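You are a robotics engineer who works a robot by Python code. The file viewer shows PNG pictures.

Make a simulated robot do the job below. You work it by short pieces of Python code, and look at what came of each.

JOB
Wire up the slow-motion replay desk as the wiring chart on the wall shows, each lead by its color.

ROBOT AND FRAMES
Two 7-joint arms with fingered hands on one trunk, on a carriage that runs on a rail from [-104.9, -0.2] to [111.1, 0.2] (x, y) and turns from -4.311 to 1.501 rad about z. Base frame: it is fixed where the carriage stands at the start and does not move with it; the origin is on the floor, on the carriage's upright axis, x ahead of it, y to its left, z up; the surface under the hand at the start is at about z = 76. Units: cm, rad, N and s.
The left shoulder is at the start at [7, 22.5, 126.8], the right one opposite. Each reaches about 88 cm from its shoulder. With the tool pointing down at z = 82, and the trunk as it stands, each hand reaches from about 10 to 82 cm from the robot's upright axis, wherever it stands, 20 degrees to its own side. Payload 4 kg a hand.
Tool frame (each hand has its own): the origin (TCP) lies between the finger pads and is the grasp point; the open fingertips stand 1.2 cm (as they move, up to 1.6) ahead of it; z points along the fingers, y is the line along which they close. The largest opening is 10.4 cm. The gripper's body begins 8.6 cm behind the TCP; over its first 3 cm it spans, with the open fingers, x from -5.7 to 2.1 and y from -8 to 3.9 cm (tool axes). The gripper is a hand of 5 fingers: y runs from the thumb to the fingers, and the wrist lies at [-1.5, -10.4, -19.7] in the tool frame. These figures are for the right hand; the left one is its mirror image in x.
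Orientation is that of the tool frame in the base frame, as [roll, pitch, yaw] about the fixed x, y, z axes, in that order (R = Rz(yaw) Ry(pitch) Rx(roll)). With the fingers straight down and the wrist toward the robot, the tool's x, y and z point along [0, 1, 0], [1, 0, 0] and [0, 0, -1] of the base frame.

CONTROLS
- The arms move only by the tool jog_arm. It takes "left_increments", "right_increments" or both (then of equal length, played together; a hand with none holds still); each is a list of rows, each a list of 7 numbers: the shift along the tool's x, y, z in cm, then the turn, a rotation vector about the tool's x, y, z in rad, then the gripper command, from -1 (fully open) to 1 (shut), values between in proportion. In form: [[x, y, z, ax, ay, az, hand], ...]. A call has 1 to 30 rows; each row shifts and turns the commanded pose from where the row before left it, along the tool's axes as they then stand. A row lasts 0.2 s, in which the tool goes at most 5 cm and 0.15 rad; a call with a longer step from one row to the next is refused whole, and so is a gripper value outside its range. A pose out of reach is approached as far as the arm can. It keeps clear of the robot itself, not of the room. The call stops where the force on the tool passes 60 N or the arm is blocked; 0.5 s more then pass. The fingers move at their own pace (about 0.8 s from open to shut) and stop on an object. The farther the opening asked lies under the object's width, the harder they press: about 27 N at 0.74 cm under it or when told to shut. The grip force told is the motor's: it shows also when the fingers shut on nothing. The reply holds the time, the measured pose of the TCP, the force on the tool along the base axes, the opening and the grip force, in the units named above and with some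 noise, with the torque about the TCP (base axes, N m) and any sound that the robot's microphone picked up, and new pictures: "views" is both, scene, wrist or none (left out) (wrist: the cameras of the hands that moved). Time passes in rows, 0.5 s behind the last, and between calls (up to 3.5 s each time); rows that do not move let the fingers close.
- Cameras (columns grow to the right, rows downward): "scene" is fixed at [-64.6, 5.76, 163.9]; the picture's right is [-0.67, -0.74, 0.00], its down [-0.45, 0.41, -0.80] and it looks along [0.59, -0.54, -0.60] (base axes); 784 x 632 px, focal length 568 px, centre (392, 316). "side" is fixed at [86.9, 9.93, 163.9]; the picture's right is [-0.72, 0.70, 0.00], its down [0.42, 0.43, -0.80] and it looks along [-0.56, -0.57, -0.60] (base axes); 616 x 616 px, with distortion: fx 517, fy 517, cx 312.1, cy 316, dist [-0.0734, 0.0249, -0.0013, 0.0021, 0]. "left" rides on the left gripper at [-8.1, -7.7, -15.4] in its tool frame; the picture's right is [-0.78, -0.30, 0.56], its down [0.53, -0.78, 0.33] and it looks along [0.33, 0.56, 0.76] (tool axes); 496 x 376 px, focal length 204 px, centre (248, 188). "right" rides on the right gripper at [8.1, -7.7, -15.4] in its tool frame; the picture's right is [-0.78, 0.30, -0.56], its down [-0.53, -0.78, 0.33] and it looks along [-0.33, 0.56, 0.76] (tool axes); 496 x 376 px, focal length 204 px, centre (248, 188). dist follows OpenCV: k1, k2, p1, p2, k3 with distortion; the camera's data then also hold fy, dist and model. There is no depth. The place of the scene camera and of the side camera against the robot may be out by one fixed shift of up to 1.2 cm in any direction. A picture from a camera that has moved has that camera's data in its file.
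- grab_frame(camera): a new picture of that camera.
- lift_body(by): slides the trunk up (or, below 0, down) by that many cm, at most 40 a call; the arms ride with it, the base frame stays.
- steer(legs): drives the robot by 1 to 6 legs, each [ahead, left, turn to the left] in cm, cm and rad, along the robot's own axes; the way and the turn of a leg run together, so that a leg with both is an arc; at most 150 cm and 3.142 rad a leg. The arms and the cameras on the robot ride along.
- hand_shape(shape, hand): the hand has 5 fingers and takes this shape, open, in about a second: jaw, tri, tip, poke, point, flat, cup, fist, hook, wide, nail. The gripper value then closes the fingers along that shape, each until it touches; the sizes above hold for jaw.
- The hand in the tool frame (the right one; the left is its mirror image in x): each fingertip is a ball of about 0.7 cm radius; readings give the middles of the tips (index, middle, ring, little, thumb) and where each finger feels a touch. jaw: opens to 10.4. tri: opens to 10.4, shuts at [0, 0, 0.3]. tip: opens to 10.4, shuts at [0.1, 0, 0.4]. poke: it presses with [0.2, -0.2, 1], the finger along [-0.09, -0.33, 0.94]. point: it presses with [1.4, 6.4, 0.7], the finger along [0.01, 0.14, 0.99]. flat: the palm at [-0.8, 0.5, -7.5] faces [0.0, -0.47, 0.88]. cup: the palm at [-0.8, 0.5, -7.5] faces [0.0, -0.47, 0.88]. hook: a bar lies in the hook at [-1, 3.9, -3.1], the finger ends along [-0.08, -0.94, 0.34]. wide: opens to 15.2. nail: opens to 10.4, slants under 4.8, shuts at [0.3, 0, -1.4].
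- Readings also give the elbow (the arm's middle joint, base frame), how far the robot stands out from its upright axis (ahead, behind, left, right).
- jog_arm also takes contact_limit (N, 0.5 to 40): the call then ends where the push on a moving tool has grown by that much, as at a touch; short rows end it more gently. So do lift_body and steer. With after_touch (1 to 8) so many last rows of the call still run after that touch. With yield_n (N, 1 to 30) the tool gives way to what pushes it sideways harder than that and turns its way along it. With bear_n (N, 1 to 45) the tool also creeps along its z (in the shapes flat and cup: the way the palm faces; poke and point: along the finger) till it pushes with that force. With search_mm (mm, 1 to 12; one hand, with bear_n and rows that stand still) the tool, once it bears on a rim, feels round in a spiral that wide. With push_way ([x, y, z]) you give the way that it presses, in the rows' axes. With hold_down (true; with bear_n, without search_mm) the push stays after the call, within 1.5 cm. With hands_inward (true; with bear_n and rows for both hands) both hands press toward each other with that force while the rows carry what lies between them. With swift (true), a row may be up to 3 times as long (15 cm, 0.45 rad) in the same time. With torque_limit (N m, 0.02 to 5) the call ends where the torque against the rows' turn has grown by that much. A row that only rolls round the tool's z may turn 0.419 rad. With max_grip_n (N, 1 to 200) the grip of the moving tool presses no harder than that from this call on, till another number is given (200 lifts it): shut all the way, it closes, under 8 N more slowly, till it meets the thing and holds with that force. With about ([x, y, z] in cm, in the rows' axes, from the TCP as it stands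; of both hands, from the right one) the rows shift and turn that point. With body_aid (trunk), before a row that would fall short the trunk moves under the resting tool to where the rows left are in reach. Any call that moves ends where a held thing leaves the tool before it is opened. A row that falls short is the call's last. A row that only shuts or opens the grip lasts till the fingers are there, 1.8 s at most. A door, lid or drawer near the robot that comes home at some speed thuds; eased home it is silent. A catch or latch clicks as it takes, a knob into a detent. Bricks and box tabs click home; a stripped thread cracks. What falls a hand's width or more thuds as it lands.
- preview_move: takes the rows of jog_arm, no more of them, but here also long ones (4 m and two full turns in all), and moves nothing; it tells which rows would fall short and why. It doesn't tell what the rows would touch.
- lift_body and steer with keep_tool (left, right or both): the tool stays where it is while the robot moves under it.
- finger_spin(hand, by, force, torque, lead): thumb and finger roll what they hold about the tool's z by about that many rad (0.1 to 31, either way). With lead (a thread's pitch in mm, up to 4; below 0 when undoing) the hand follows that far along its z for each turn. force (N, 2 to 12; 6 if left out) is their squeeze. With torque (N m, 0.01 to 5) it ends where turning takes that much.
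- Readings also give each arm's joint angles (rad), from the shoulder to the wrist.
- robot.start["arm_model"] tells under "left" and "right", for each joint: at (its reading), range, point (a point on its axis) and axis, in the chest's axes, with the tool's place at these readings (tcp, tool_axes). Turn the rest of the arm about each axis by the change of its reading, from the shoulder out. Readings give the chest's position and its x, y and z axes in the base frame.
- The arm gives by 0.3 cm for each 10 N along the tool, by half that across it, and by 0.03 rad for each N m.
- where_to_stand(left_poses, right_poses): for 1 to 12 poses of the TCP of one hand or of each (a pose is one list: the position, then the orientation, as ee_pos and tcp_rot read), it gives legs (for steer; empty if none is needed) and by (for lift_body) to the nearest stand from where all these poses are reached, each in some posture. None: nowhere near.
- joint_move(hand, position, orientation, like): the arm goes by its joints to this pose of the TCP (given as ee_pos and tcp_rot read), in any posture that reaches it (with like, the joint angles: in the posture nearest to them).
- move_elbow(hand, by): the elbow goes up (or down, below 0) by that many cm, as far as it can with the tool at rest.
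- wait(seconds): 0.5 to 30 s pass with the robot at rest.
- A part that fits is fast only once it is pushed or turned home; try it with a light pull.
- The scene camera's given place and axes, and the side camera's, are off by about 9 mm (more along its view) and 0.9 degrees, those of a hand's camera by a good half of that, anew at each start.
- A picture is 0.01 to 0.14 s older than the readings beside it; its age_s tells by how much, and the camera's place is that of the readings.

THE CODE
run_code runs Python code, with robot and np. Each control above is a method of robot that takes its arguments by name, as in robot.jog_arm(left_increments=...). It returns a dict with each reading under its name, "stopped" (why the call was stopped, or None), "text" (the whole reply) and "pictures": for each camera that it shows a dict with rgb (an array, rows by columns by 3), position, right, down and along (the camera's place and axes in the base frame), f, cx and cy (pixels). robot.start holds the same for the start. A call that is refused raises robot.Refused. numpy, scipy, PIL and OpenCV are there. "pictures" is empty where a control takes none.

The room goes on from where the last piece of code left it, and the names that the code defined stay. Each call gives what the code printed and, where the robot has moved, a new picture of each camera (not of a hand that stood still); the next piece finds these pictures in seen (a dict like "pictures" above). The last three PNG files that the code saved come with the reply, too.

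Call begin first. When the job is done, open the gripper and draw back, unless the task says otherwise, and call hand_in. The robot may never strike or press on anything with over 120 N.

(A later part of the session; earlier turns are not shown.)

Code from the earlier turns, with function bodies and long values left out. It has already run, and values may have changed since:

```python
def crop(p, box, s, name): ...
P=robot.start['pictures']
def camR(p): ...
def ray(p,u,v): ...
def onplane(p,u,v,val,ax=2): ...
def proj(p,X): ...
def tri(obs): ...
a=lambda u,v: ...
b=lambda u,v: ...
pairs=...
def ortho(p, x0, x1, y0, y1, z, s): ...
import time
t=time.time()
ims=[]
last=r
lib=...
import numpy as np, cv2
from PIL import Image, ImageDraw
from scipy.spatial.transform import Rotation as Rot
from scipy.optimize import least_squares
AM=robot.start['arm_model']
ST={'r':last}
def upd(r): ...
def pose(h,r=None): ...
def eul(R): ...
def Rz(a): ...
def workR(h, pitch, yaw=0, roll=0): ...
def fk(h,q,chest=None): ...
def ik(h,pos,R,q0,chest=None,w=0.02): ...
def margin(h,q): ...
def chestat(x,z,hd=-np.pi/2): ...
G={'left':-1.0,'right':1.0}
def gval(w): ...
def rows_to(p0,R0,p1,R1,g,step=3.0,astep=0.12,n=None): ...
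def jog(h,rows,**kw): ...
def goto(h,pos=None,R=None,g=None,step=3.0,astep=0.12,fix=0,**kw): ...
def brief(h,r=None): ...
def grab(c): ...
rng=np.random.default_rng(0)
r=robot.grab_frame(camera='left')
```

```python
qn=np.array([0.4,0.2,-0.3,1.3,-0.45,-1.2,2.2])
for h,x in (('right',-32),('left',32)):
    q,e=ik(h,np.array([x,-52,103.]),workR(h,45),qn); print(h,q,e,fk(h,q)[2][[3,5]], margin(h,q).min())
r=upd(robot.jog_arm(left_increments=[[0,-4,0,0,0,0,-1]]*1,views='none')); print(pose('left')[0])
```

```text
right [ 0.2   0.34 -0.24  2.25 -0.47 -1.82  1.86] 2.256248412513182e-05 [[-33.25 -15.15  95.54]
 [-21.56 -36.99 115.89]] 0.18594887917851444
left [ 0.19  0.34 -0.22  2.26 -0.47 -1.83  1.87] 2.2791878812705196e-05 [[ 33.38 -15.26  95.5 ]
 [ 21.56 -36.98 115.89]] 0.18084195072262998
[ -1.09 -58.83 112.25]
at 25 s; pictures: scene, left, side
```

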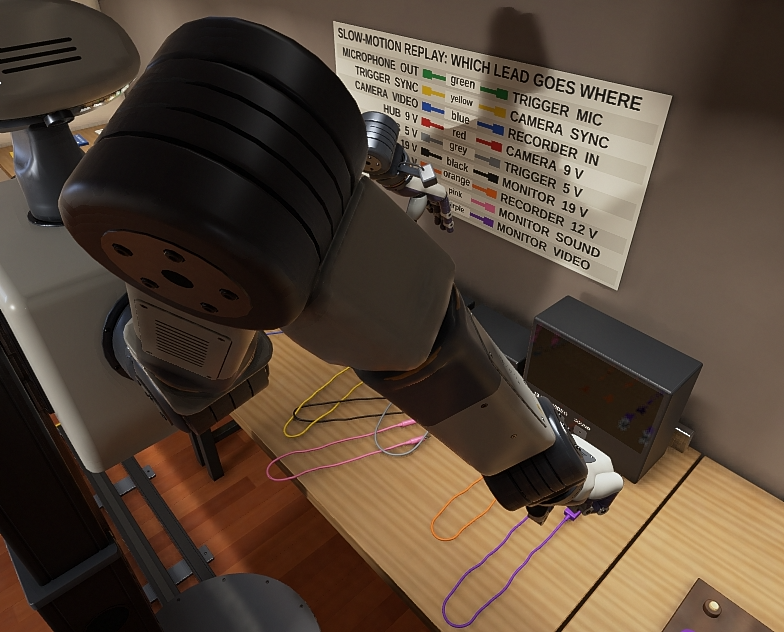

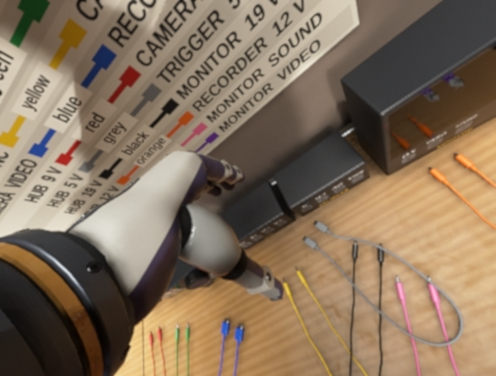

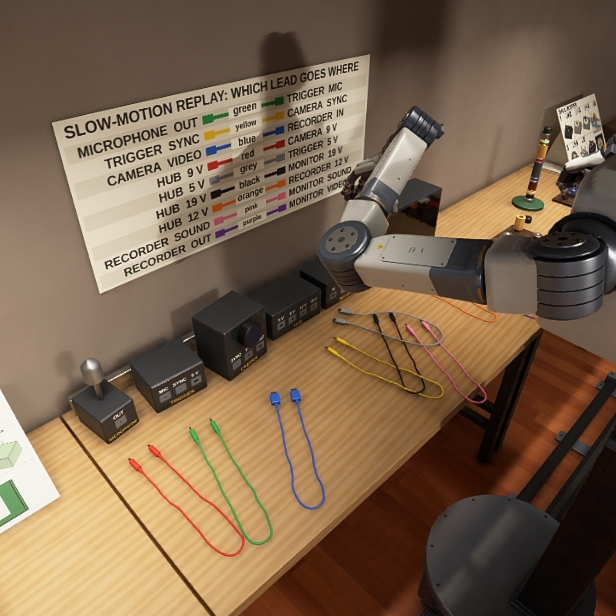

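```python
T={}
for h,x in (('right',-40),('left',40)):
    q,e=ik(h,np.array([x,-50,106.]),workR(h,40),qn); T[h]=q
    q0=np.array(ST['r'][h+'_joint angles']); print(h,q,e)
    for s in np.linspace(0,1,9):
        p,R,pts=fk(h,q0+(q-q0)*s); print('  ',p,pts[3],pts[5])
```

```text
right [ 0.21  0.49  0.01  2.29 -0.21 -1.88  1.72] 0.00022455922072310612
   [-48.38 -31.26 107.78] [-43.51  -3.12 153.5 ] [-49.79 -20.81 127.51]
   [-45.02 -34.62 103.  ] [-49.5   -4.26 147.56] [-47.2  -24.62 122.9 ]
   [-41.36 -39.17 100.45] [-53.8   -5.66 140.38] [-43.64 -27.93 119.66]
   [-37.87 -44.34 100.27] [-56.14  -7.26 132.41] [-39.73 -30.68 117.89]
   [-35.39 -49.19 102.2 ] [-56.41  -8.97 124.15] [-36.05 -32.82 117.43]
   [-34.68 -52.74 105.25] [-54.59 -10.68 116.11] [-33.06 -34.37 117.92]
   [-35.94 -54.21 107.83] [-50.82 -12.3  108.77] [-31.   -35.39 118.87]
   [-38.3  -53.27 108.34] [-45.33 -13.73 102.58] [-29.9  -35.97 119.77]
   [-40. -50. 106.] [-38.45 -14.86  97.9 ] [-29.56 -36.17 120.15]
left [ 0.19  0.45  0.05  2.3  -0.24 -1.88  1.68] 0.00038115607164106635
   [ -1.07 -58.82 112.2 ] [ 28.06 -39.64 118.01] [  0.5  -48.33 131.9 ]
   [  0.76 -59.24 111.62] [ 29.15 -38.05 114.03] [  3.66 -47.98 130.74]
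   [  3.8  -59.79 110.96] [ 30.28 -35.93 110.31] [  7.24 -47.53 129.35]
   [  8.01 -60.2  110.08] [ 31.42 -33.31 106.93] [ 11.11 -46.81 127.75]
   [ 13.3  -60.12 108.99] [ 32.57 -30.26 103.97] [ 15.13 -45.69 125.99]
   [ 19.46 -59.26 107.78] [ 33.74 -26.84 101.47] [ 19.13 -44.07 124.21]
   [ 26.21 -57.35 106.68] [ 34.9  -23.11  99.49] [ 22.96 -41.91 122.55]
   [ 33.19 -54.26 105.98] [ 36.06 -19.16  98.08] [ 26.48 -39.25 121.15]
   [ 40. -50. 106.] [ 37.2  -15.07  97.26] [ 29.56 -36.16 120.15]
at 25 s; pictures: none, as the robot has not moved
```

```python
for h,x in (('right',-40),('left',40)):
    r=upd(robot.joint_move(hand=h,position=[x,-50,106.],orientation=eul(workR(h,40)),like=[float(v) for v in T[h]])); brief(h)
for h in ('right','left'):
    r=upd(robot.hand_shape(shape='tip',hand=h)); 
    jog(h,[[0,0,0,0,0,0,gval(2.6)]])
print(ST['r']['text'])
```

```text
ee_pos: [-39.97, -50.0, 106.01] | tcp_rot: [3.138, -0.699, -1.568] | wrist_force: [0.7, -0.2, 0.2] | moment: [0.01, -0.01, 0.03] | gripper_width: 0.0 | grip_force: 10.4 | joint angles: [0.382, 1.052, -0.435, 2.293, 0.236, -1.881, 2.367]
ee_pos: [40.1, -50.09, 106.05] | tcp_rot: [-3.139, 0.698, 1.573] | wrist_force: [-0.1, -0.4, -0.4] | moment: [0.0, 0.01, 0.01] | gripper_width: 10.34 | grip_force: 0.1 | joint angles: [0.326, 1.044, -0.365, 2.302, 0.227, -1.887, 2.342]
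clock: 36.6
left_ee_pos: [40.09, -50.07, 106.03]
left_tcp_rot: [-3.14, 0.696, 1.573]
left_wrist_force: [-0.7, -0.4, -1.0]
left_mean force: [0.16, -0.22, -0.09]
left_moment: [0.0, 0.0, 0.01]
left_gripper_width: 2.28
left_grip_force: 0.1
left_shape: tip
left_fingertips: [[-0.13, 1.9, 0.42], [0.93, -0.31, -4.72], [2.52, -0.65, -5.47], [3.69, -0.77, -6.31], [0.03, -2.07, 0.29]]
left_joint angles: [0.326, 1.044, -0.365, 2.302, 0.229, -1.887, 2.34]
left_elbow: [51.48, -14.99, 110.67]
right_ee_pos: [-39.98, -50.01, 106.0]
right_tcp_rot: [3.138, -0.7, -1.568]
right_wrist_force: [0.2, 0.7, 0.3]
right_mean force: [-0.08, 0.27, -0.13]
right_moment: [0.02, 0.0, 0.01]
right_gripper_width: 2.48
right_grip_force: 0.0
right_shape: tip
right_fingertips: [[-0.1, 2.02, 0.36], [-0.79, -0.41, -4.7], [-2.55, -0.67, -5.57], [-3.6, -0.85, -6.18], [0.05, -2.11, 0.29]]
right_joint angles: [0.38, 1.054, -0.436, 2.293, 0.236, -1.88, 2.365]
right_elbow: [-51.62, -14.78, 111.1]
left joints allow a turn about the tool's z of: [3.84, -0.524]
trunk travel left (down, up): [-76.3, 17.7]
robot x, y, heading: [-0.07, 0.2, -1.579]
stands out: [51.7, 22.8, 133.2, 127.0]
chest position: [-0.02, -0.11, 126.75]
chest axes: [[-0.0075, -1.0, 0.0], [1.0, -0.0075, 0.0], [0.0, 0.0, 1.0]]
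at 37 s; pictures: scene, right, left, side
```

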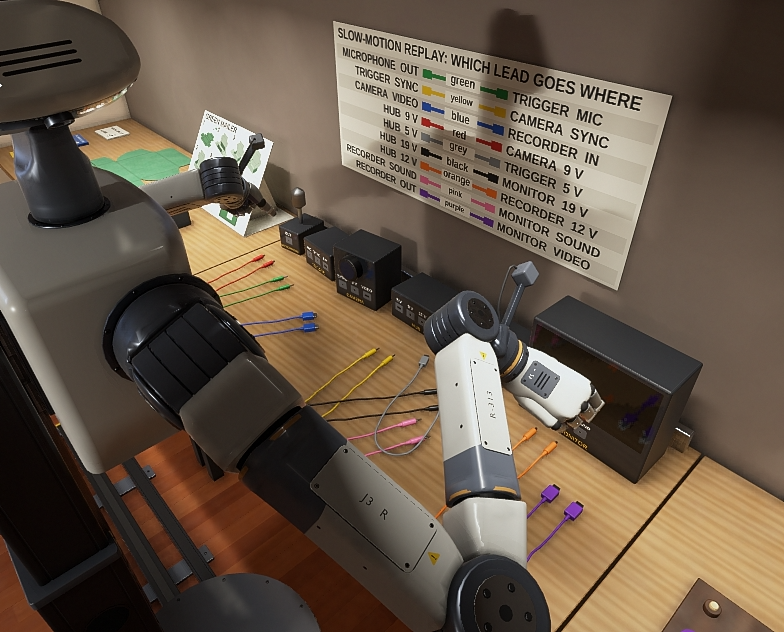

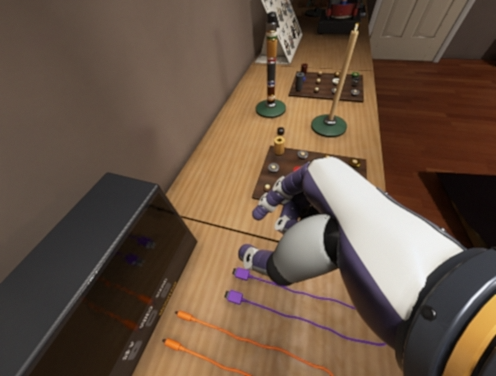

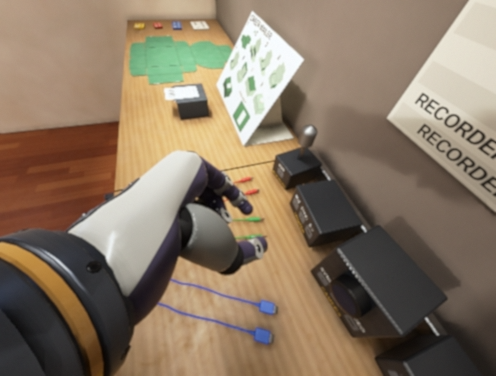

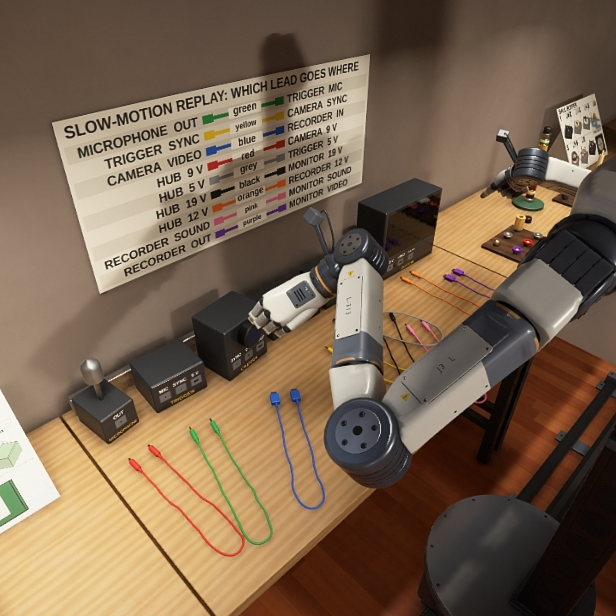

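```python
L=seen['left']; Rr=seen['right']; S=seen['scene']; D=seen['side']
print('card top',tri([(S,205,110),(L,251,12)]), tri([(S,273,152),(L,305,57)]))
print('card foot',onplane(L,244,146,76),onplane(L,215,92,76))
print('stick feet',onplane(Rr,270,108,76),onplane(Rr,329,125,76),'top',tri([(D,547,127),(Rr,271,12)]))
print('board',onplane(Rr,252,197,76),onplane(Rr,267,147,76),onplane(Rr,366,160,76))
print('monitor top',tri([(S,535,318),(D,386,215)]),tri([(S,671,393),(D,441,188)]))
print('camera top',tri([(S,376,267),(D,264,305)]),'lens',tri([(S,350,266),(D,251,334)]))
print('hub top',tri([(S,444,320),(D,320,289)]),'mic top',tri([(S,299,189),(D,90,359)]))
for h in('left','right'):
    p=grab(h); t,R=pose(h)
    print(h,R.T@(p['position']-t), (R.T@camR(p)).T.round(3).tolist(), p['f'],p.get('age_s'))
    p=grab(h); print(h,R.T@(p['position']-t), p['position'])
```

```text
card top (array([123.57, -78.43, 102.46]), [1.0, 1.0]) (array([ 71.77, -72.55, 105.85]), [1.03, 1.03])
card foot [ 82.27 -64.23  76.  ] [118.   -61.81  76.  ]
stick feet [-105.38  -63.61   76.  ] [-98.82 -40.43  76.  ] top (array([-97.88, -62.26, 108.66]), [0.95, 0.95])
board [-62.07 -58.21  76.  ] [-82.78 -59.15  76.  ] [-83.71 -28.59  76.  ]
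monitor top (array([-20.08, -70.53,  99.43]), [0.26, 0.26]) (array([-46.58, -70.26,  99.65]), [0.18, 0.18])
camera top (array([ 24.79, -70.33,  90.43]), [0.34, 0.34]) lens (array([ 31.89, -67.36,  87.95]), [0.37, 0.37])
hub top (array([  3.85, -72.39,  84.6 ]), [0.07, 0.07]) mic top (array([ 65.61, -76.43,  94.78]), [0.0, 0.0])
left [ -8.2   -7.68 -15.37] [[-0.776, -0.299, 0.555], [0.536, -0.777, 0.33], [0.333, 0.554, 0.763]] 204.5 0.027
left [ -8.2   -7.68 -15.37] [ 32.43 -46.52 123.09]
right [  8.15  -7.9  -15.3 ] [[-0.776, 0.297, -0.557], [-0.534, -0.778, 0.331], [-0.335, 0.554, 0.762]] 204.5 0.036
right [  8.15  -7.9  -15.3 ] [-32.04 -46.38 122.93]
at 37 s; pictures: none, as the robot has not moved
```

```python
def rx(): return ST['r']['robot x, y, heading'][0]
def drive(x,**kw):
    d=x-rx()
    r=upd(robot.steer(legs=[[0,float(d),0]],**kw))
    if r['stopped']: print('drive stopped',r['stopped'])
    return r
def park(h):
    s=1 if h=='left' else -1
    p,R=pose(h)
    if p[2]<100: goto(h,[p[0],max(p[1],-56),100],None)
    goto(h,[rx()+s*40,-50,106],workR(h,40))
goto('right',[-38,-56,92],workR('right',60)); brief('right')
goto('right',[-38,-57,88],workR('right',60)); brief('right')
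SV=[]
p=grab('right'); SV.append(p); crop(p,(0,0,496,376),2.5,'a.png')
```

```text
ee_pos: [-37.75, -56.17, 91.86] | tcp_rot: [-3.138, -1.042, -1.572] | wrist_force: [0.0, -0.7, -1.0] | moment: [0.0, -0.01, 0.01] | gripper_width: 2.48 | grip_force: 0.0 | joint angles: [0.145, 0.775, -0.583, 1.915, -0.429, -1.375, 2.723]
goto off by 0.55 0.008
ee_pos: [-38.54, -56.9, 88.0] | tcp_rot: [-3.138, -1.055, -1.575] | wrist_force: [0.5, 0.0, -0.5] | moment: [0.01, 0.03, 0.01] | gripper_width: 2.48 | grip_force: 0.1 | joint angles: [0.073, 0.654, -0.483, 1.789, -0.543, -1.232, 2.709]
at 39 s; pictures: scene, right, side, a.png
```

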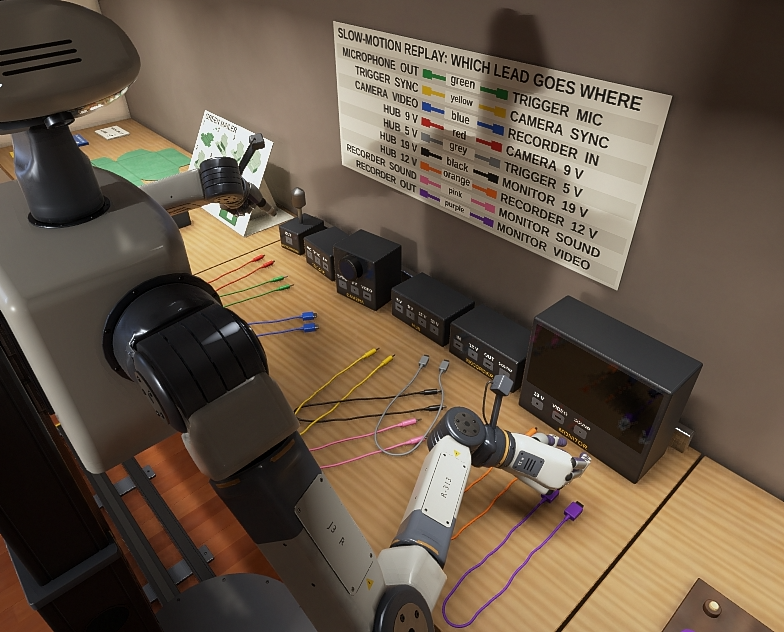

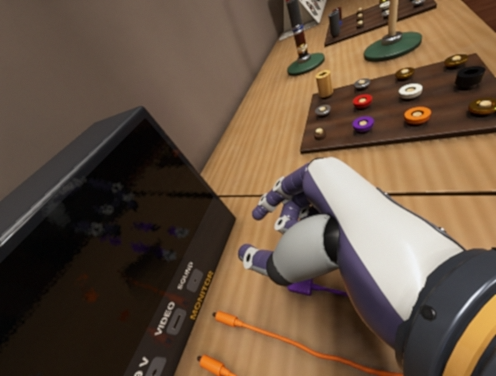

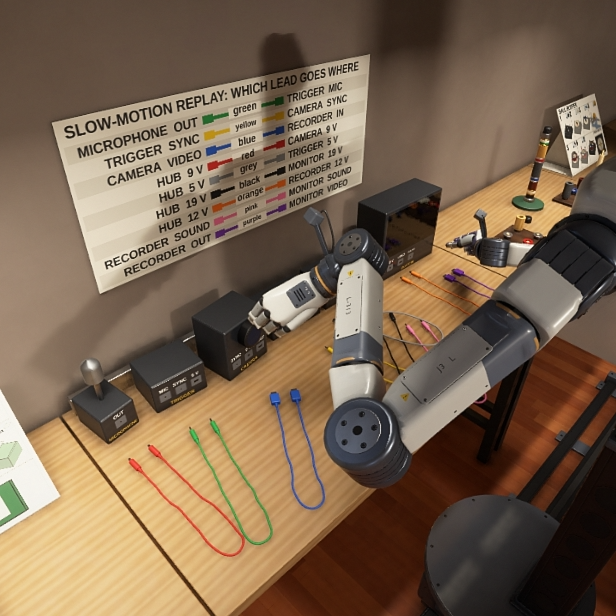

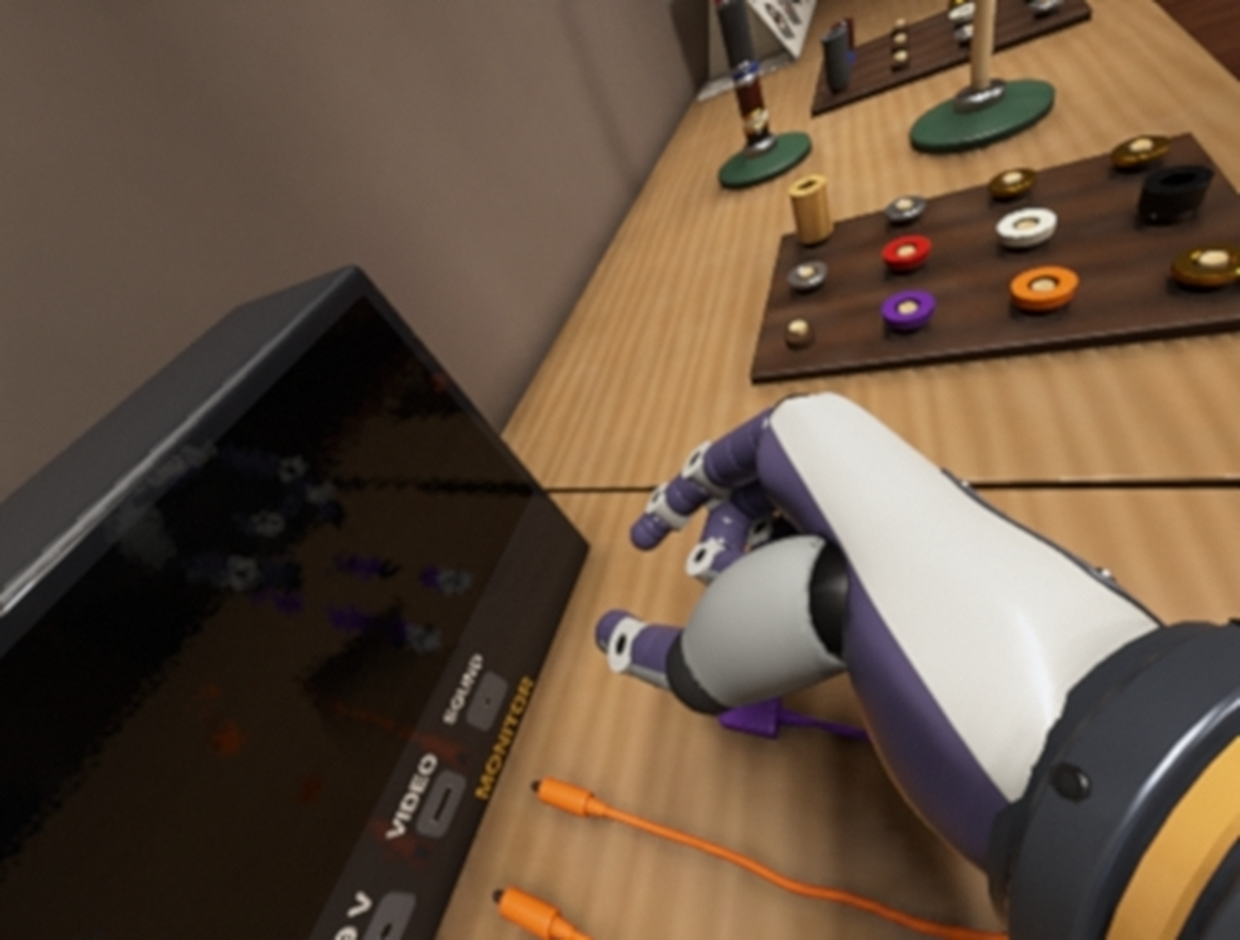

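```python
for i in range(2):
    r=upd(robot.wait(seconds=0.5)); print(pose('right')[0], r['right_tcp_rot'], r['chest position'])
for i in range(3):
    goto('right',[-38,-57,88],workR('right',60)); print(pose('right')[0], ST['r']['right_tcp_rot'])
    r=upd(robot.wait(seconds=0.5)); print('  w',pose('right')[0], r['right_tcp_rot'])
goto('right',[-34,-57,90],workR('right',55)); print(pose('right')[0], ST['r']['right_tcp_rot'])
for i in range(3):
    r=upd(robot.wait(seconds=0.5)); print('  w',pose('right')[0], r['right_tcp_rot'])
print(eul(workR('right',55)))
```

```text
[-38.49 -56.86  88.  ] [-3.138, -1.055, -1.574] [0.05, -0.07, 126.85]
[-38.5  -56.87  88.02] [-3.138, -1.055, -1.574] [0.05, -0.07, 126.85]
[-37.86 -56.98  87.94] [3.132, -1.047, -1.56]
  w [-37.89 -56.98  87.96] [3.132, -1.047, -1.56]
[-37.94 -57.04  88.18] [3.139, -1.043, -1.577]
  w [-37.91 -57.04  88.16] [-3.141, -1.043, -1.578]
[-37.91 -56.9   87.9 ] [-3.122, -1.047, -1.585]
  w [-37.91 -56.9   87.93] [-3.122, -1.047, -1.585]
[-34.27 -57.1   90.27] [3.128, -0.961, -1.56]
  w [-34.24 -57.1   90.25] [3.126, -0.961, -1.555]
  w [-34.25 -57.09  90.24] [3.126, -0.961, -1.555]
  w [-34.26 -57.09  90.24] [3.126, -0.961, -1.556]
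[3.141592653589793, -0.9599310885968813, -1.5707963267948966]
at 45 s; pictures: scene, right, side
```

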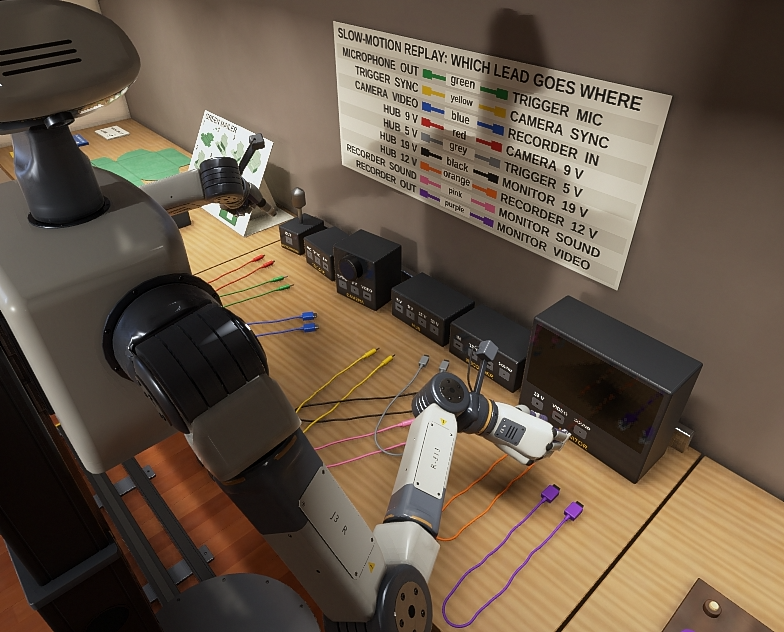

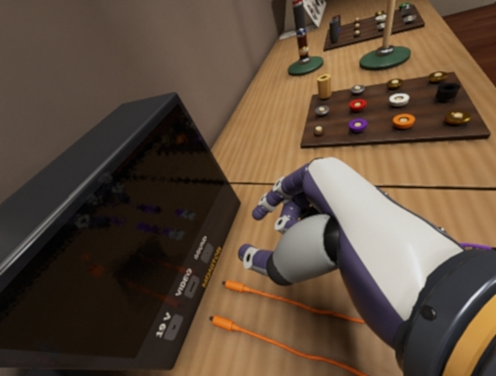

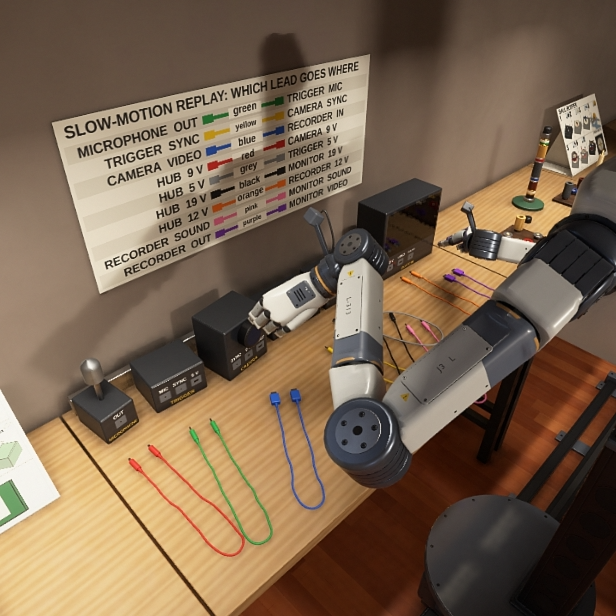

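```python
lib2=r'''
def fine(h,pos,R,tol=0.07,atol=0.012,n=5,gain=0.75):
    pos=np.array(pos,float)
    for k in range(n):
        p0,R0=pose(h); rv=Rot.from_matrix(R0.T@R).as_rotvec()
        if np.linalg.norm(p0-pos)<tol and np.linalg.norm(rv)<atol: break
        if np.linalg.norm(rv)<atol: rv=rv*0
        r=jog(h,[[float(v) for v in np.r_[gain*R0.T@(pos-p0),0.6*rv,G[h]]]])
        if r['stopped']: break
    return pose(h)[0]-pos
'''
exec(lib2)
SV=[]
def snap(h):
    upd(robot.wait(seconds=0.5)); p=grab(h); p['tool']=pose(h); SV.append(p); return p
goto('right',[-36,-55,88],workR('right',55,30)); brief('right')
snap('right')
for x in [10,20,30,40,50,60,70,80,90,100]:
    r=drive(x); 
    if r['stopped']: break
    snap('right'); print(r['robot x, y, heading'], pose('right')[0])
def sheet(ims,nc,name):
    h=max(i.shape[0] for i in ims); w=max(i.shape[1] for i in ims); nr=-(-len(ims)//nc)
    o=np.zeros((nr*h,nc*w,3),np.uint8)
    for k,i in enumerate(ims): o[k//nc*h:k//nc*h+i.shape[0],k%nc*w:k%nc*w+i.shape[1]]=i
    Image.fromarray(o).save(name)
sheet([p['rgb'][100:,:330] for p in SV],4,'a.png')
```

```text
ee_pos: [-35.9, -54.89, 87.79] | tcp_rot: [-3.13, -0.961, -1.06] | wrist_force: [-0.4, -0.3, 0.3] | moment: [0.01, 0.02, -0.02] | gripper_width: 2.48 | grip_force: 0.0 | joint angles: [-0.033, 0.956, -0.49, 1.876, -0.3, -0.752, 2.559]
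[10.21, 0.28, -1.583] [-25.71 -54.85  87.74]
[19.95, 0.04, -1.575] [-15.88 -54.86  87.81]
[29.75, 0.41, -1.575] [ -6.19 -54.81  87.76]
[39.95, 0.26, -1.582] [  4.07 -54.91  87.77]
[49.65, 0.03, -1.57] [ 13.96 -54.93  87.88]
[60.34, 0.08, -1.578] [ 24.63 -55.03  87.81]
[69.48, 0.45, -1.572] [ 34.37 -54.96  87.73]
[80.17, 0.09, -1.578] [ 44.55 -54.95  87.7 ]
[90.02, -0.18, -1.575] [ 54.64 -55.14  87.83]
[99.82, 0.04, -1.571] [ 64.73 -55.01  87.78]
at 70 s; pictures: scene, right, left, side, a.png
```

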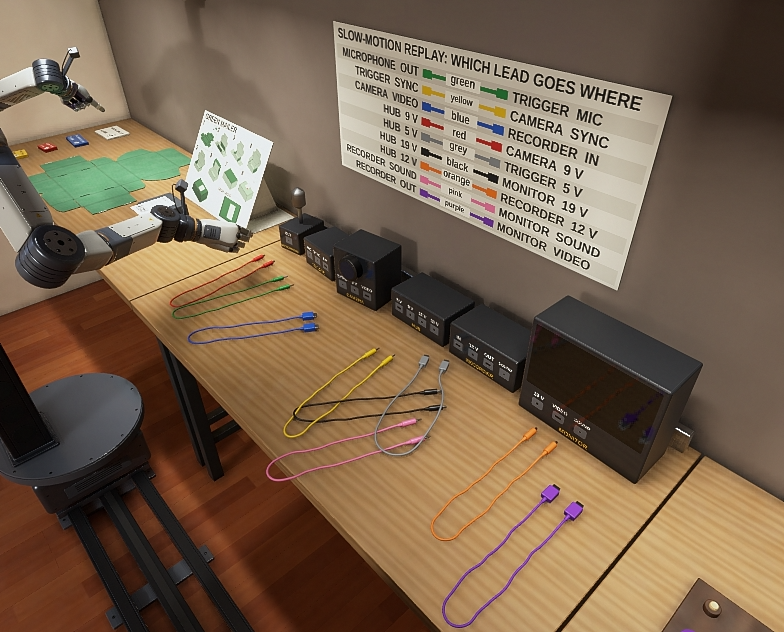

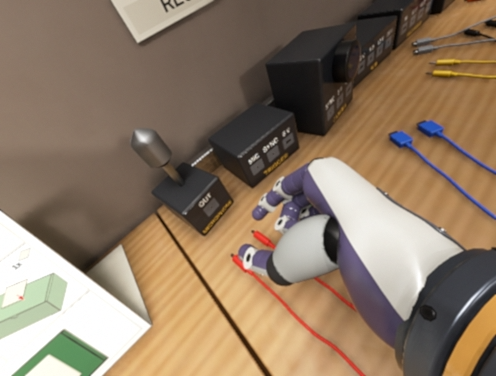

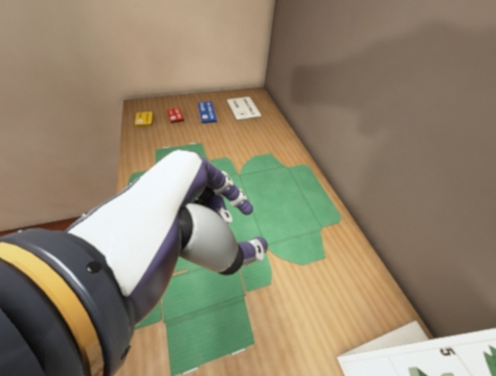

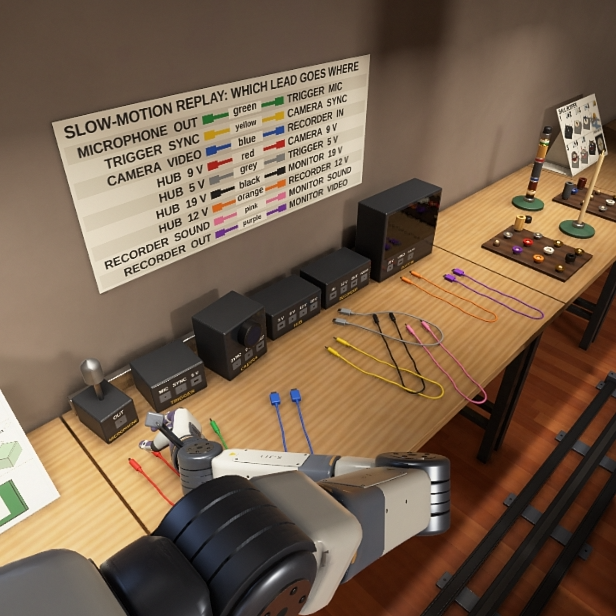

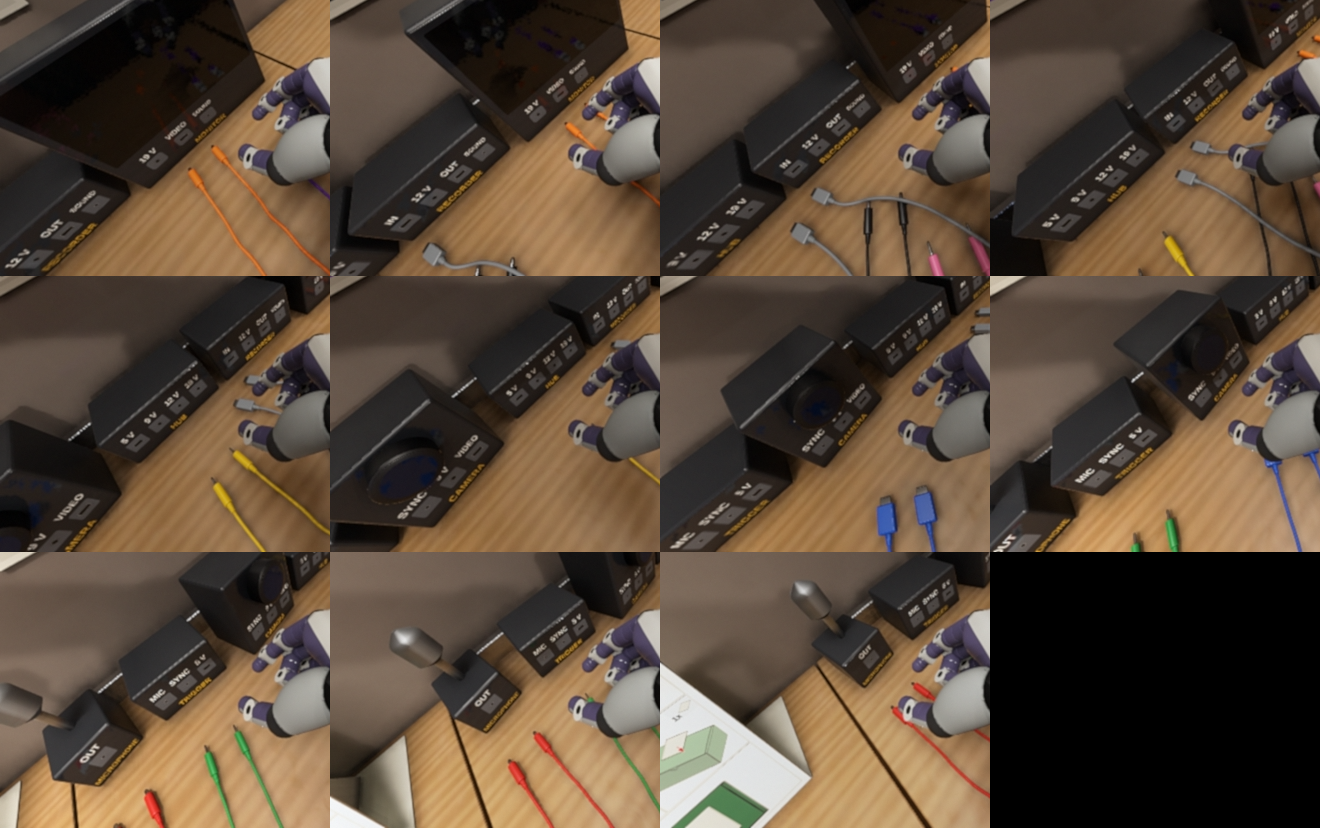

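```python
def grabavg(c,n=4):
    ps=[grab(c) for i in range(n)]; p=ps[0]; p['rgb']=np.mean([q['rgb'] for q in ps],0).round().astype(np.uint8); return p
S0=grabavg('scene'); D0=grabavg('side')
goto('right',[66,-59,85],workR('right',40,0)); brief('right')
snap('right')
for x in [90,80,70,60,50,40,30,20,10,0]:
    r=drive(x)
    if r['stopped']: break
    snap('right')
park('right')
r=drive(35)
goto('left',[rx()+33,-55,88],workR('left',55,-30)); brief('left')
snap('left'); print(len(SV))
```

```text
ee_pos: [65.96, -58.9, 85.02] | tcp_rot: [3.14, -0.698, -1.572] | wrist_force: [-0.4, -0.3, 0.1] | moment: [-0.02, 0.0, -0.02] | gripper_width: 2.48 | grip_force: 0.0 | joint angles: [0.3, 0.553, -0.583, 1.672, -0.279, -1.48, 2.381]
ee_pos: [68.43, -54.82, 88.07] | tcp_rot: [3.134, 0.959, 1.044] | wrist_force: [-0.2, -0.2, -0.3] | moment: [0.01, -0.01, 0.02] | gripper_width: 2.47 | grip_force: 0.1 | joint angles: [-0.003, 0.927, -0.548, 1.923, -0.335, -0.845, 2.562]
23
at 103 s; pictures: scene, right, left, side
```

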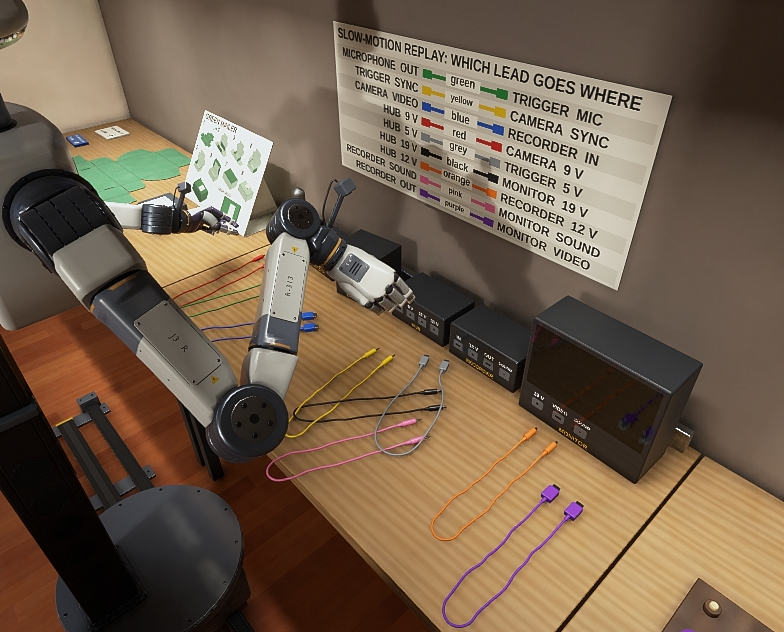

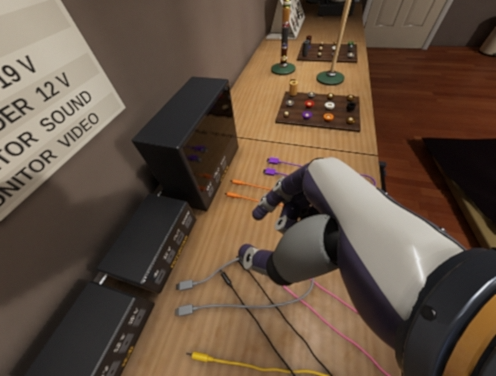

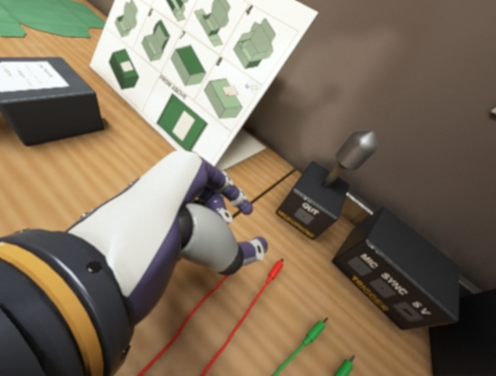

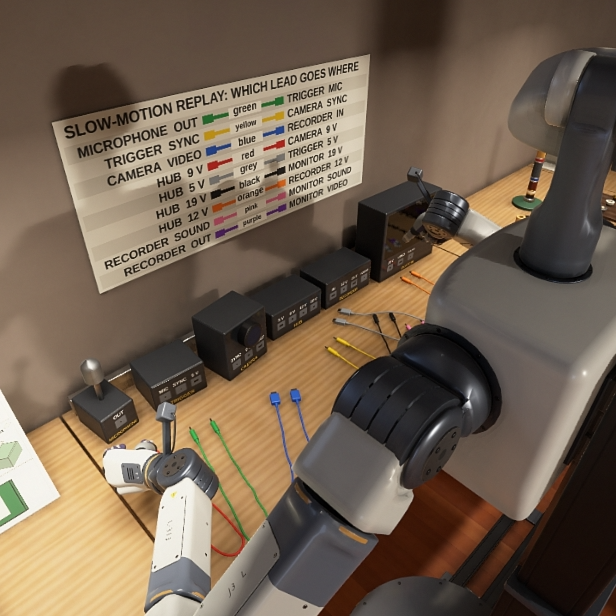

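```python
for x in [25,15,5,-5,-15,-25,-33]:
    r=drive(x)
    if r['stopped']: break
    snap('left')
goto('left',[rx()+33,-59,85],workR('left',40,0)); brief('left'); snap('left')
for x in [-25,-15,-5,5,15,25,33]:
    r=drive(x)
    if r['stopped']: break
    snap('left')
park('left')
SOCK={k:tri([(P['scene'],260+x[0]/3,190+x[1]/3),(P['side'],50+y[0]/3,170+y[1]/3)])[0] for k,(x,y) in list(pairs.items())[:18]}
DEV={'mic':['mic'],'trig':['tmic','tsync','t5'],'cam':['csync','c9','cvid'],'hub':['h5','h9','h12','h19'],'rec':['rin','r12','rout','rsnd'],'mon':['m19','mvid','msnd']}
DOF={s:d for d,l in DEV.items() for s in l}
YAW={}
for d,l in DEV.items():
    if len(l)>1:
        v=SOCK[l[0]]-SOCK[l[-1]]; YAW[d]=np.degrees(np.arctan2(v[1],v[0]))
YAW['mic']=-7; print(YAW)
def patch(p,c,ex,ey,w,h,s,interp=cv2.INTER_CUBIC):
    us=(np.arange(int(w*s))-(int(w*s)-1)/2)/s; vs=(np.arange(int(h*s))-(int(h*s)-1)/2)/s
    U,V=np.meshgrid(us,vs); pts=c+U.reshape(-1,1)*ex+V.reshape(-1,1)*ey
    uv=proj(p,pts).reshape(U.shape+(2,)).astype(np.float32)
    return cv2.remap(p['rgb'],uv[...,0]-0.5,uv[...,1]-0.5,interp)
def face(d): return Rz(np.radians(YAW[d]))@np.array([-1.,0,0]), np.array([0,0,-1.])
def gam(im,g=0.6): return (255*(im/255.)**g).astype(np.uint8)
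ims=[]
for p in SV+[S0,D0]:
    c=np.mean([SOCK[s] for s in DEV['hub']],0); uv=proj(p,c)[0]
    if 0<uv[0]<p['rgb'].shape[1] and 0<uv[1]<p['rgb'].shape[0] and (np.linalg.norm(c-p['position'])<42 or p['cam'] in('scene','side')):
        im=gam(patch(p,c,*face('hub'),19,9,20)); cv2.line(im,(0,90),(380,90),(0,255,0),1); cv2.line(im,(190,0),(190,180),(0,255,0),1); cv2.putText(im,p['cam'],(3,15),0,.5,(255,255,0)); ims.append(im)
sheet(ims,4,'a.png')
```

```text
ee_pos: [0.44, -59.1, 85.15] | tcp_rot: [-3.141, 0.696, 1.573] | wrist_force: [-1.4, -0.4, 0.7] | moment: [0.01, -0.01, 0.01] | gripper_width: 2.47 | grip_force: 0.1 | joint angles: [0.305, 0.548, -0.6, 1.684, -0.283, -1.506, 2.391]
{'trig': np.float64(-1.8464637230518965), 'cam': np.float64(9.442477419267009), 'hub': np.float64(0.15374225182063272), 'rec': np.float64(0.08082948525327434), 'mon': np.float64(-0.580186772283857), 'mic': -7}
at 140 s; pictures: scene, right, left, side, a.png
```

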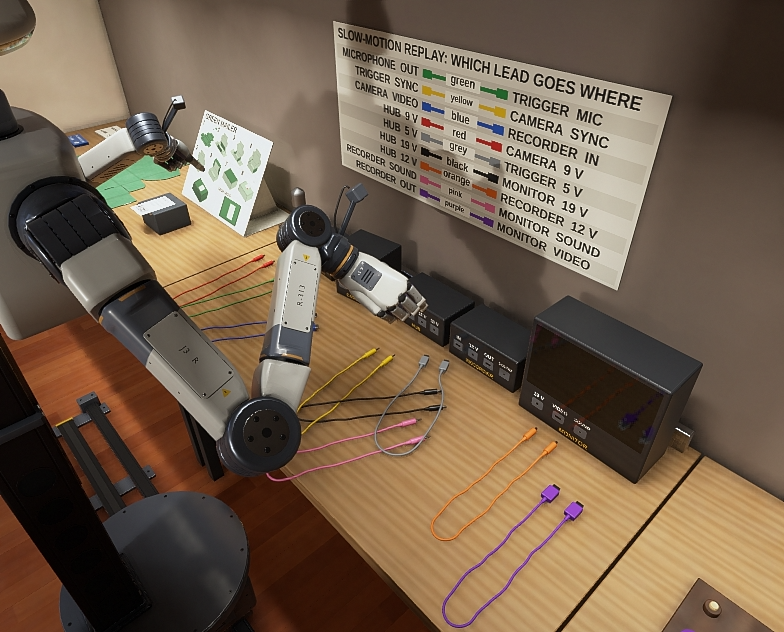

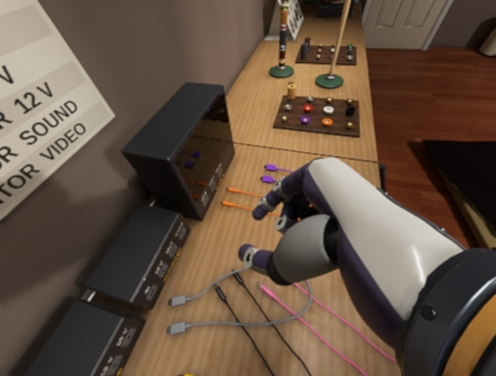

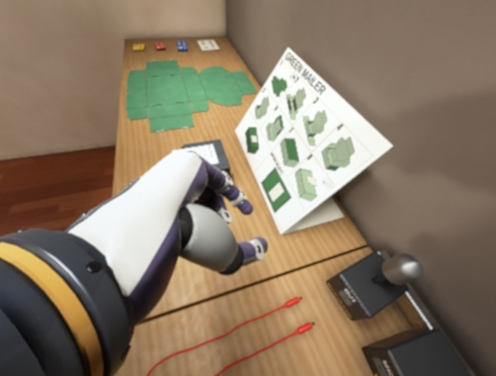

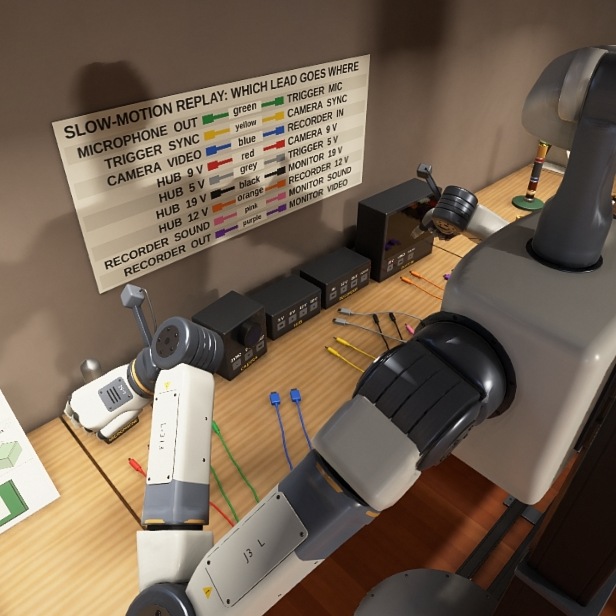

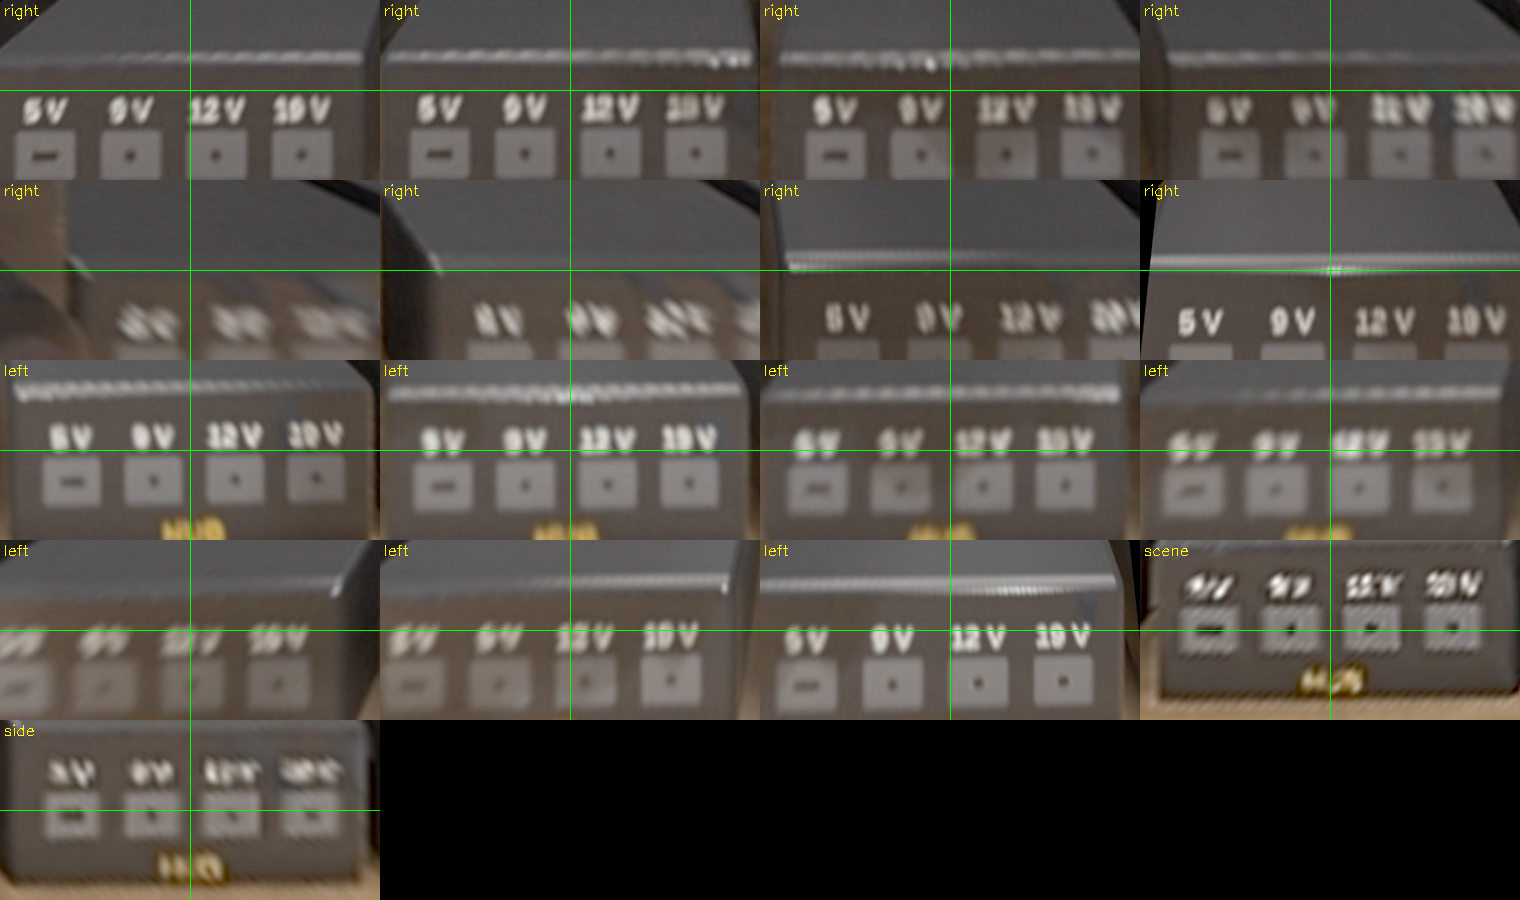

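```python
CAL={c:np.zeros(6) for c in('left','right','scene','side')}
def cal(p,c=None):
    c=CAL[p['cam']] if c is None else c
    q=dict(p); R=camR(p); q['position']=np.array(p['position'])+R@c[:3]; R2=R@Rot.from_rotvec(c[3:]).as_matrix()
    q['right'],q['down'],q['along']=R2.T; return q
def gray(im): return cv2.cvtColor(gam(im),cv2.COLOR_RGB2GRAY).astype(np.float32)
def subpk(m):
    _,mx,_,(x,y)=cv2.minMaxLoc(m); dx=dy=0
    if 0<x<m.shape[1]-1: dx=0.5*(m[y,x-1]-m[y,x+1])/(m[y,x-1]-2*m[y,x]+m[y,x+1])
    else: mx=0
    if 0<y<m.shape[0]-1: dy=0.5*(m[y-1,x]-m[y+1,x])/(m[y-1,x]-2*m[y,x]+m[y+1,x])
    else: mx=0
    return mx,x+dx-(m.shape[1]-1)/2,y+dy-(m.shape[0]-1)/2
VIEWS=SV+[S0,D0]
def visible(p,c,mg=12):
    uv=proj(p,c)[0]; d=(c-p['position'])
    return d@p['along']>5 and mg<uv[0]<p['rgb'].shape[1]-mg and mg<uv[1]<p['rgb'].shape[0]-mg and (np.linalg.norm(d)<42 or p['cam'] in('scene','side'))
sc=20
# coarse: per device, against the fixed cameras' view
OBS=[]
for d,l in DEV.items():
    c=np.mean([SOCK[s] for s in l],0); w=np.linalg.norm(SOCK[l[0]]-SOCK[l[-1]])+4; ex,ey=face(d)
    ref=D0 if d in('mic','trig') else S0
    Tm=cv2.GaussianBlur(gray(patch(ref,c,ex,ey,w,6.6,sc)),(0,0),2)
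    for i,p in enumerate(VIEWS):
        c2=c+{'right':np.array([0,2.3,0]),'left':np.array([0,1.5,0])}.get(p['cam'],0)
        if not visible(p,c2): continue
        I=gray(patch(p,c2,ex,ey,w+3.6,6.6+4,sc))
        mx,dx,dy=subpk(cv2.matchTemplate(I,Tm,cv2.TM_CCOEFF_NORMED))
        if mx>0.6:
            for s in l:
                X=SOCK[s]-c+c2+ex*dx/sc+ey*dy/sc
                if visible(p,X): OBS.append((i,s,proj(p,X)[0]))
print(len(OBS))
names=list(SOCK); cams=list(CAL)
def BA(OBS,extra=None):
    global SOCK
    def unpack(x): return {c:x[6*k:6*k+6] for k,c in enumerate(cams)},{s:x[24+3*k:27+3*k] for k,s in enumerate(names)}
    by={}
    for i,s,uv in OBS: by.setdefault(i,[]).append((s,uv))
    def f(x):
        C,X=unpack(x); r=[]
        for i,l in by.items():
            p=cal(VIEWS[i],C[VIEWS[i]['cam']]); r.append((proj(p,[X[s] for s,_ in l])-np.array([u for _,u in l])).ravel()/0.4)
        for c in cams: r.append(C[c]/(np.array([.35,.35,.45,.007,.007,.007])*(1 if c in('left','right') else 2.2)))
        for s in names: r.append((X[s]-SOCK[s])/20)
        if extra: r.append(extra(C,X))
        return np.concatenate(r)
    x0=np.concatenate([CAL[c] for c in cams]+[SOCK[s] for s in names])
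    s=least_squares(f,x0,loss='soft_l1',x_scale='jac',max_nfev=40); C,X=unpack(s.x)
    CAL.update({k:v.copy() for k,v in C.items()}); SOCK={k:v.copy() for k,v in X.items()}
    res=s.fun[:2*len(OBS)]*0.4; print('n',len(OBS),'median px',np.median(abs(res)).round(3),'rms',res.std().round(3))
    for c in cams: print(c,CAL[c][:3],np.degrees(CAL[c][3:]))
    for d,l in DEV.items():
        if len(l)>1:
            v=SOCK[l[0]]-SOCK[l[-1]]; YAW[d]=np.degrees(np.arctan2(v[1],v[0]))
    return s
BA(OBS)
for s in names: print(s,SOCK[s],sum(o[1]==s for o in OBS))
print(YAW)
```

```text
239
n 239 median px 0.231 rms 0.417
left [-0.16  0.2  -0.72] [-0.08 -0.16  0.47]
right [-0.46 -0.55 -0.6 ] [-0.15 -0.15  0.01]
scene [-1.18 -0.08 -0.12] [-0.54 -0.01  0.65]
side [ 0.48  0.04 -0.31] [-0.44  0.25 -0.33]
mic [ 65.18 -69.35  79.66] 12
tmic [ 54.42 -69.04  79.8 ] 16
tsync [ 50.35 -68.86  79.77] 18
t5 [ 46.13 -68.77  79.49] 18
csync [ 36.34 -66.54  79.5 ] 11
c9 [ 31.99 -67.19  79.66] 11
cvid [ 27.7  -67.91  79.56] 10
h5 [ 18.73 -70.38  79.53] 19
h9 [ 14.63 -70.42  79.54] 19
h12 [ 10.48 -70.42  79.62] 16
h19 [  6.41 -70.41  79.64] 16
rin [ -0.83 -70.37  79.54] 12
r12 [ -5.35 -70.41  79.5 ] 12
rout [ -9.84 -70.42  79.5 ] 11
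rsnd [-14.34 -70.43  79.57] 11
m19 [-24.07 -68.58  79.37] 10
mvid [-29.18 -68.54  79.4 ] 9
msnd [-34.26 -68.44  79.44] 8
{'trig': np.float64(-1.896991987535606), 'cam': np.float64(9.0640960108537), 'hub': np.float64(0.155907169906069), 'rec': np.float64(0.2700391585317242), 'mon': np.float64(-0.7683317557515242), 'mic': -7}
at 140 s; pictures: none, as the robot has not moved
```

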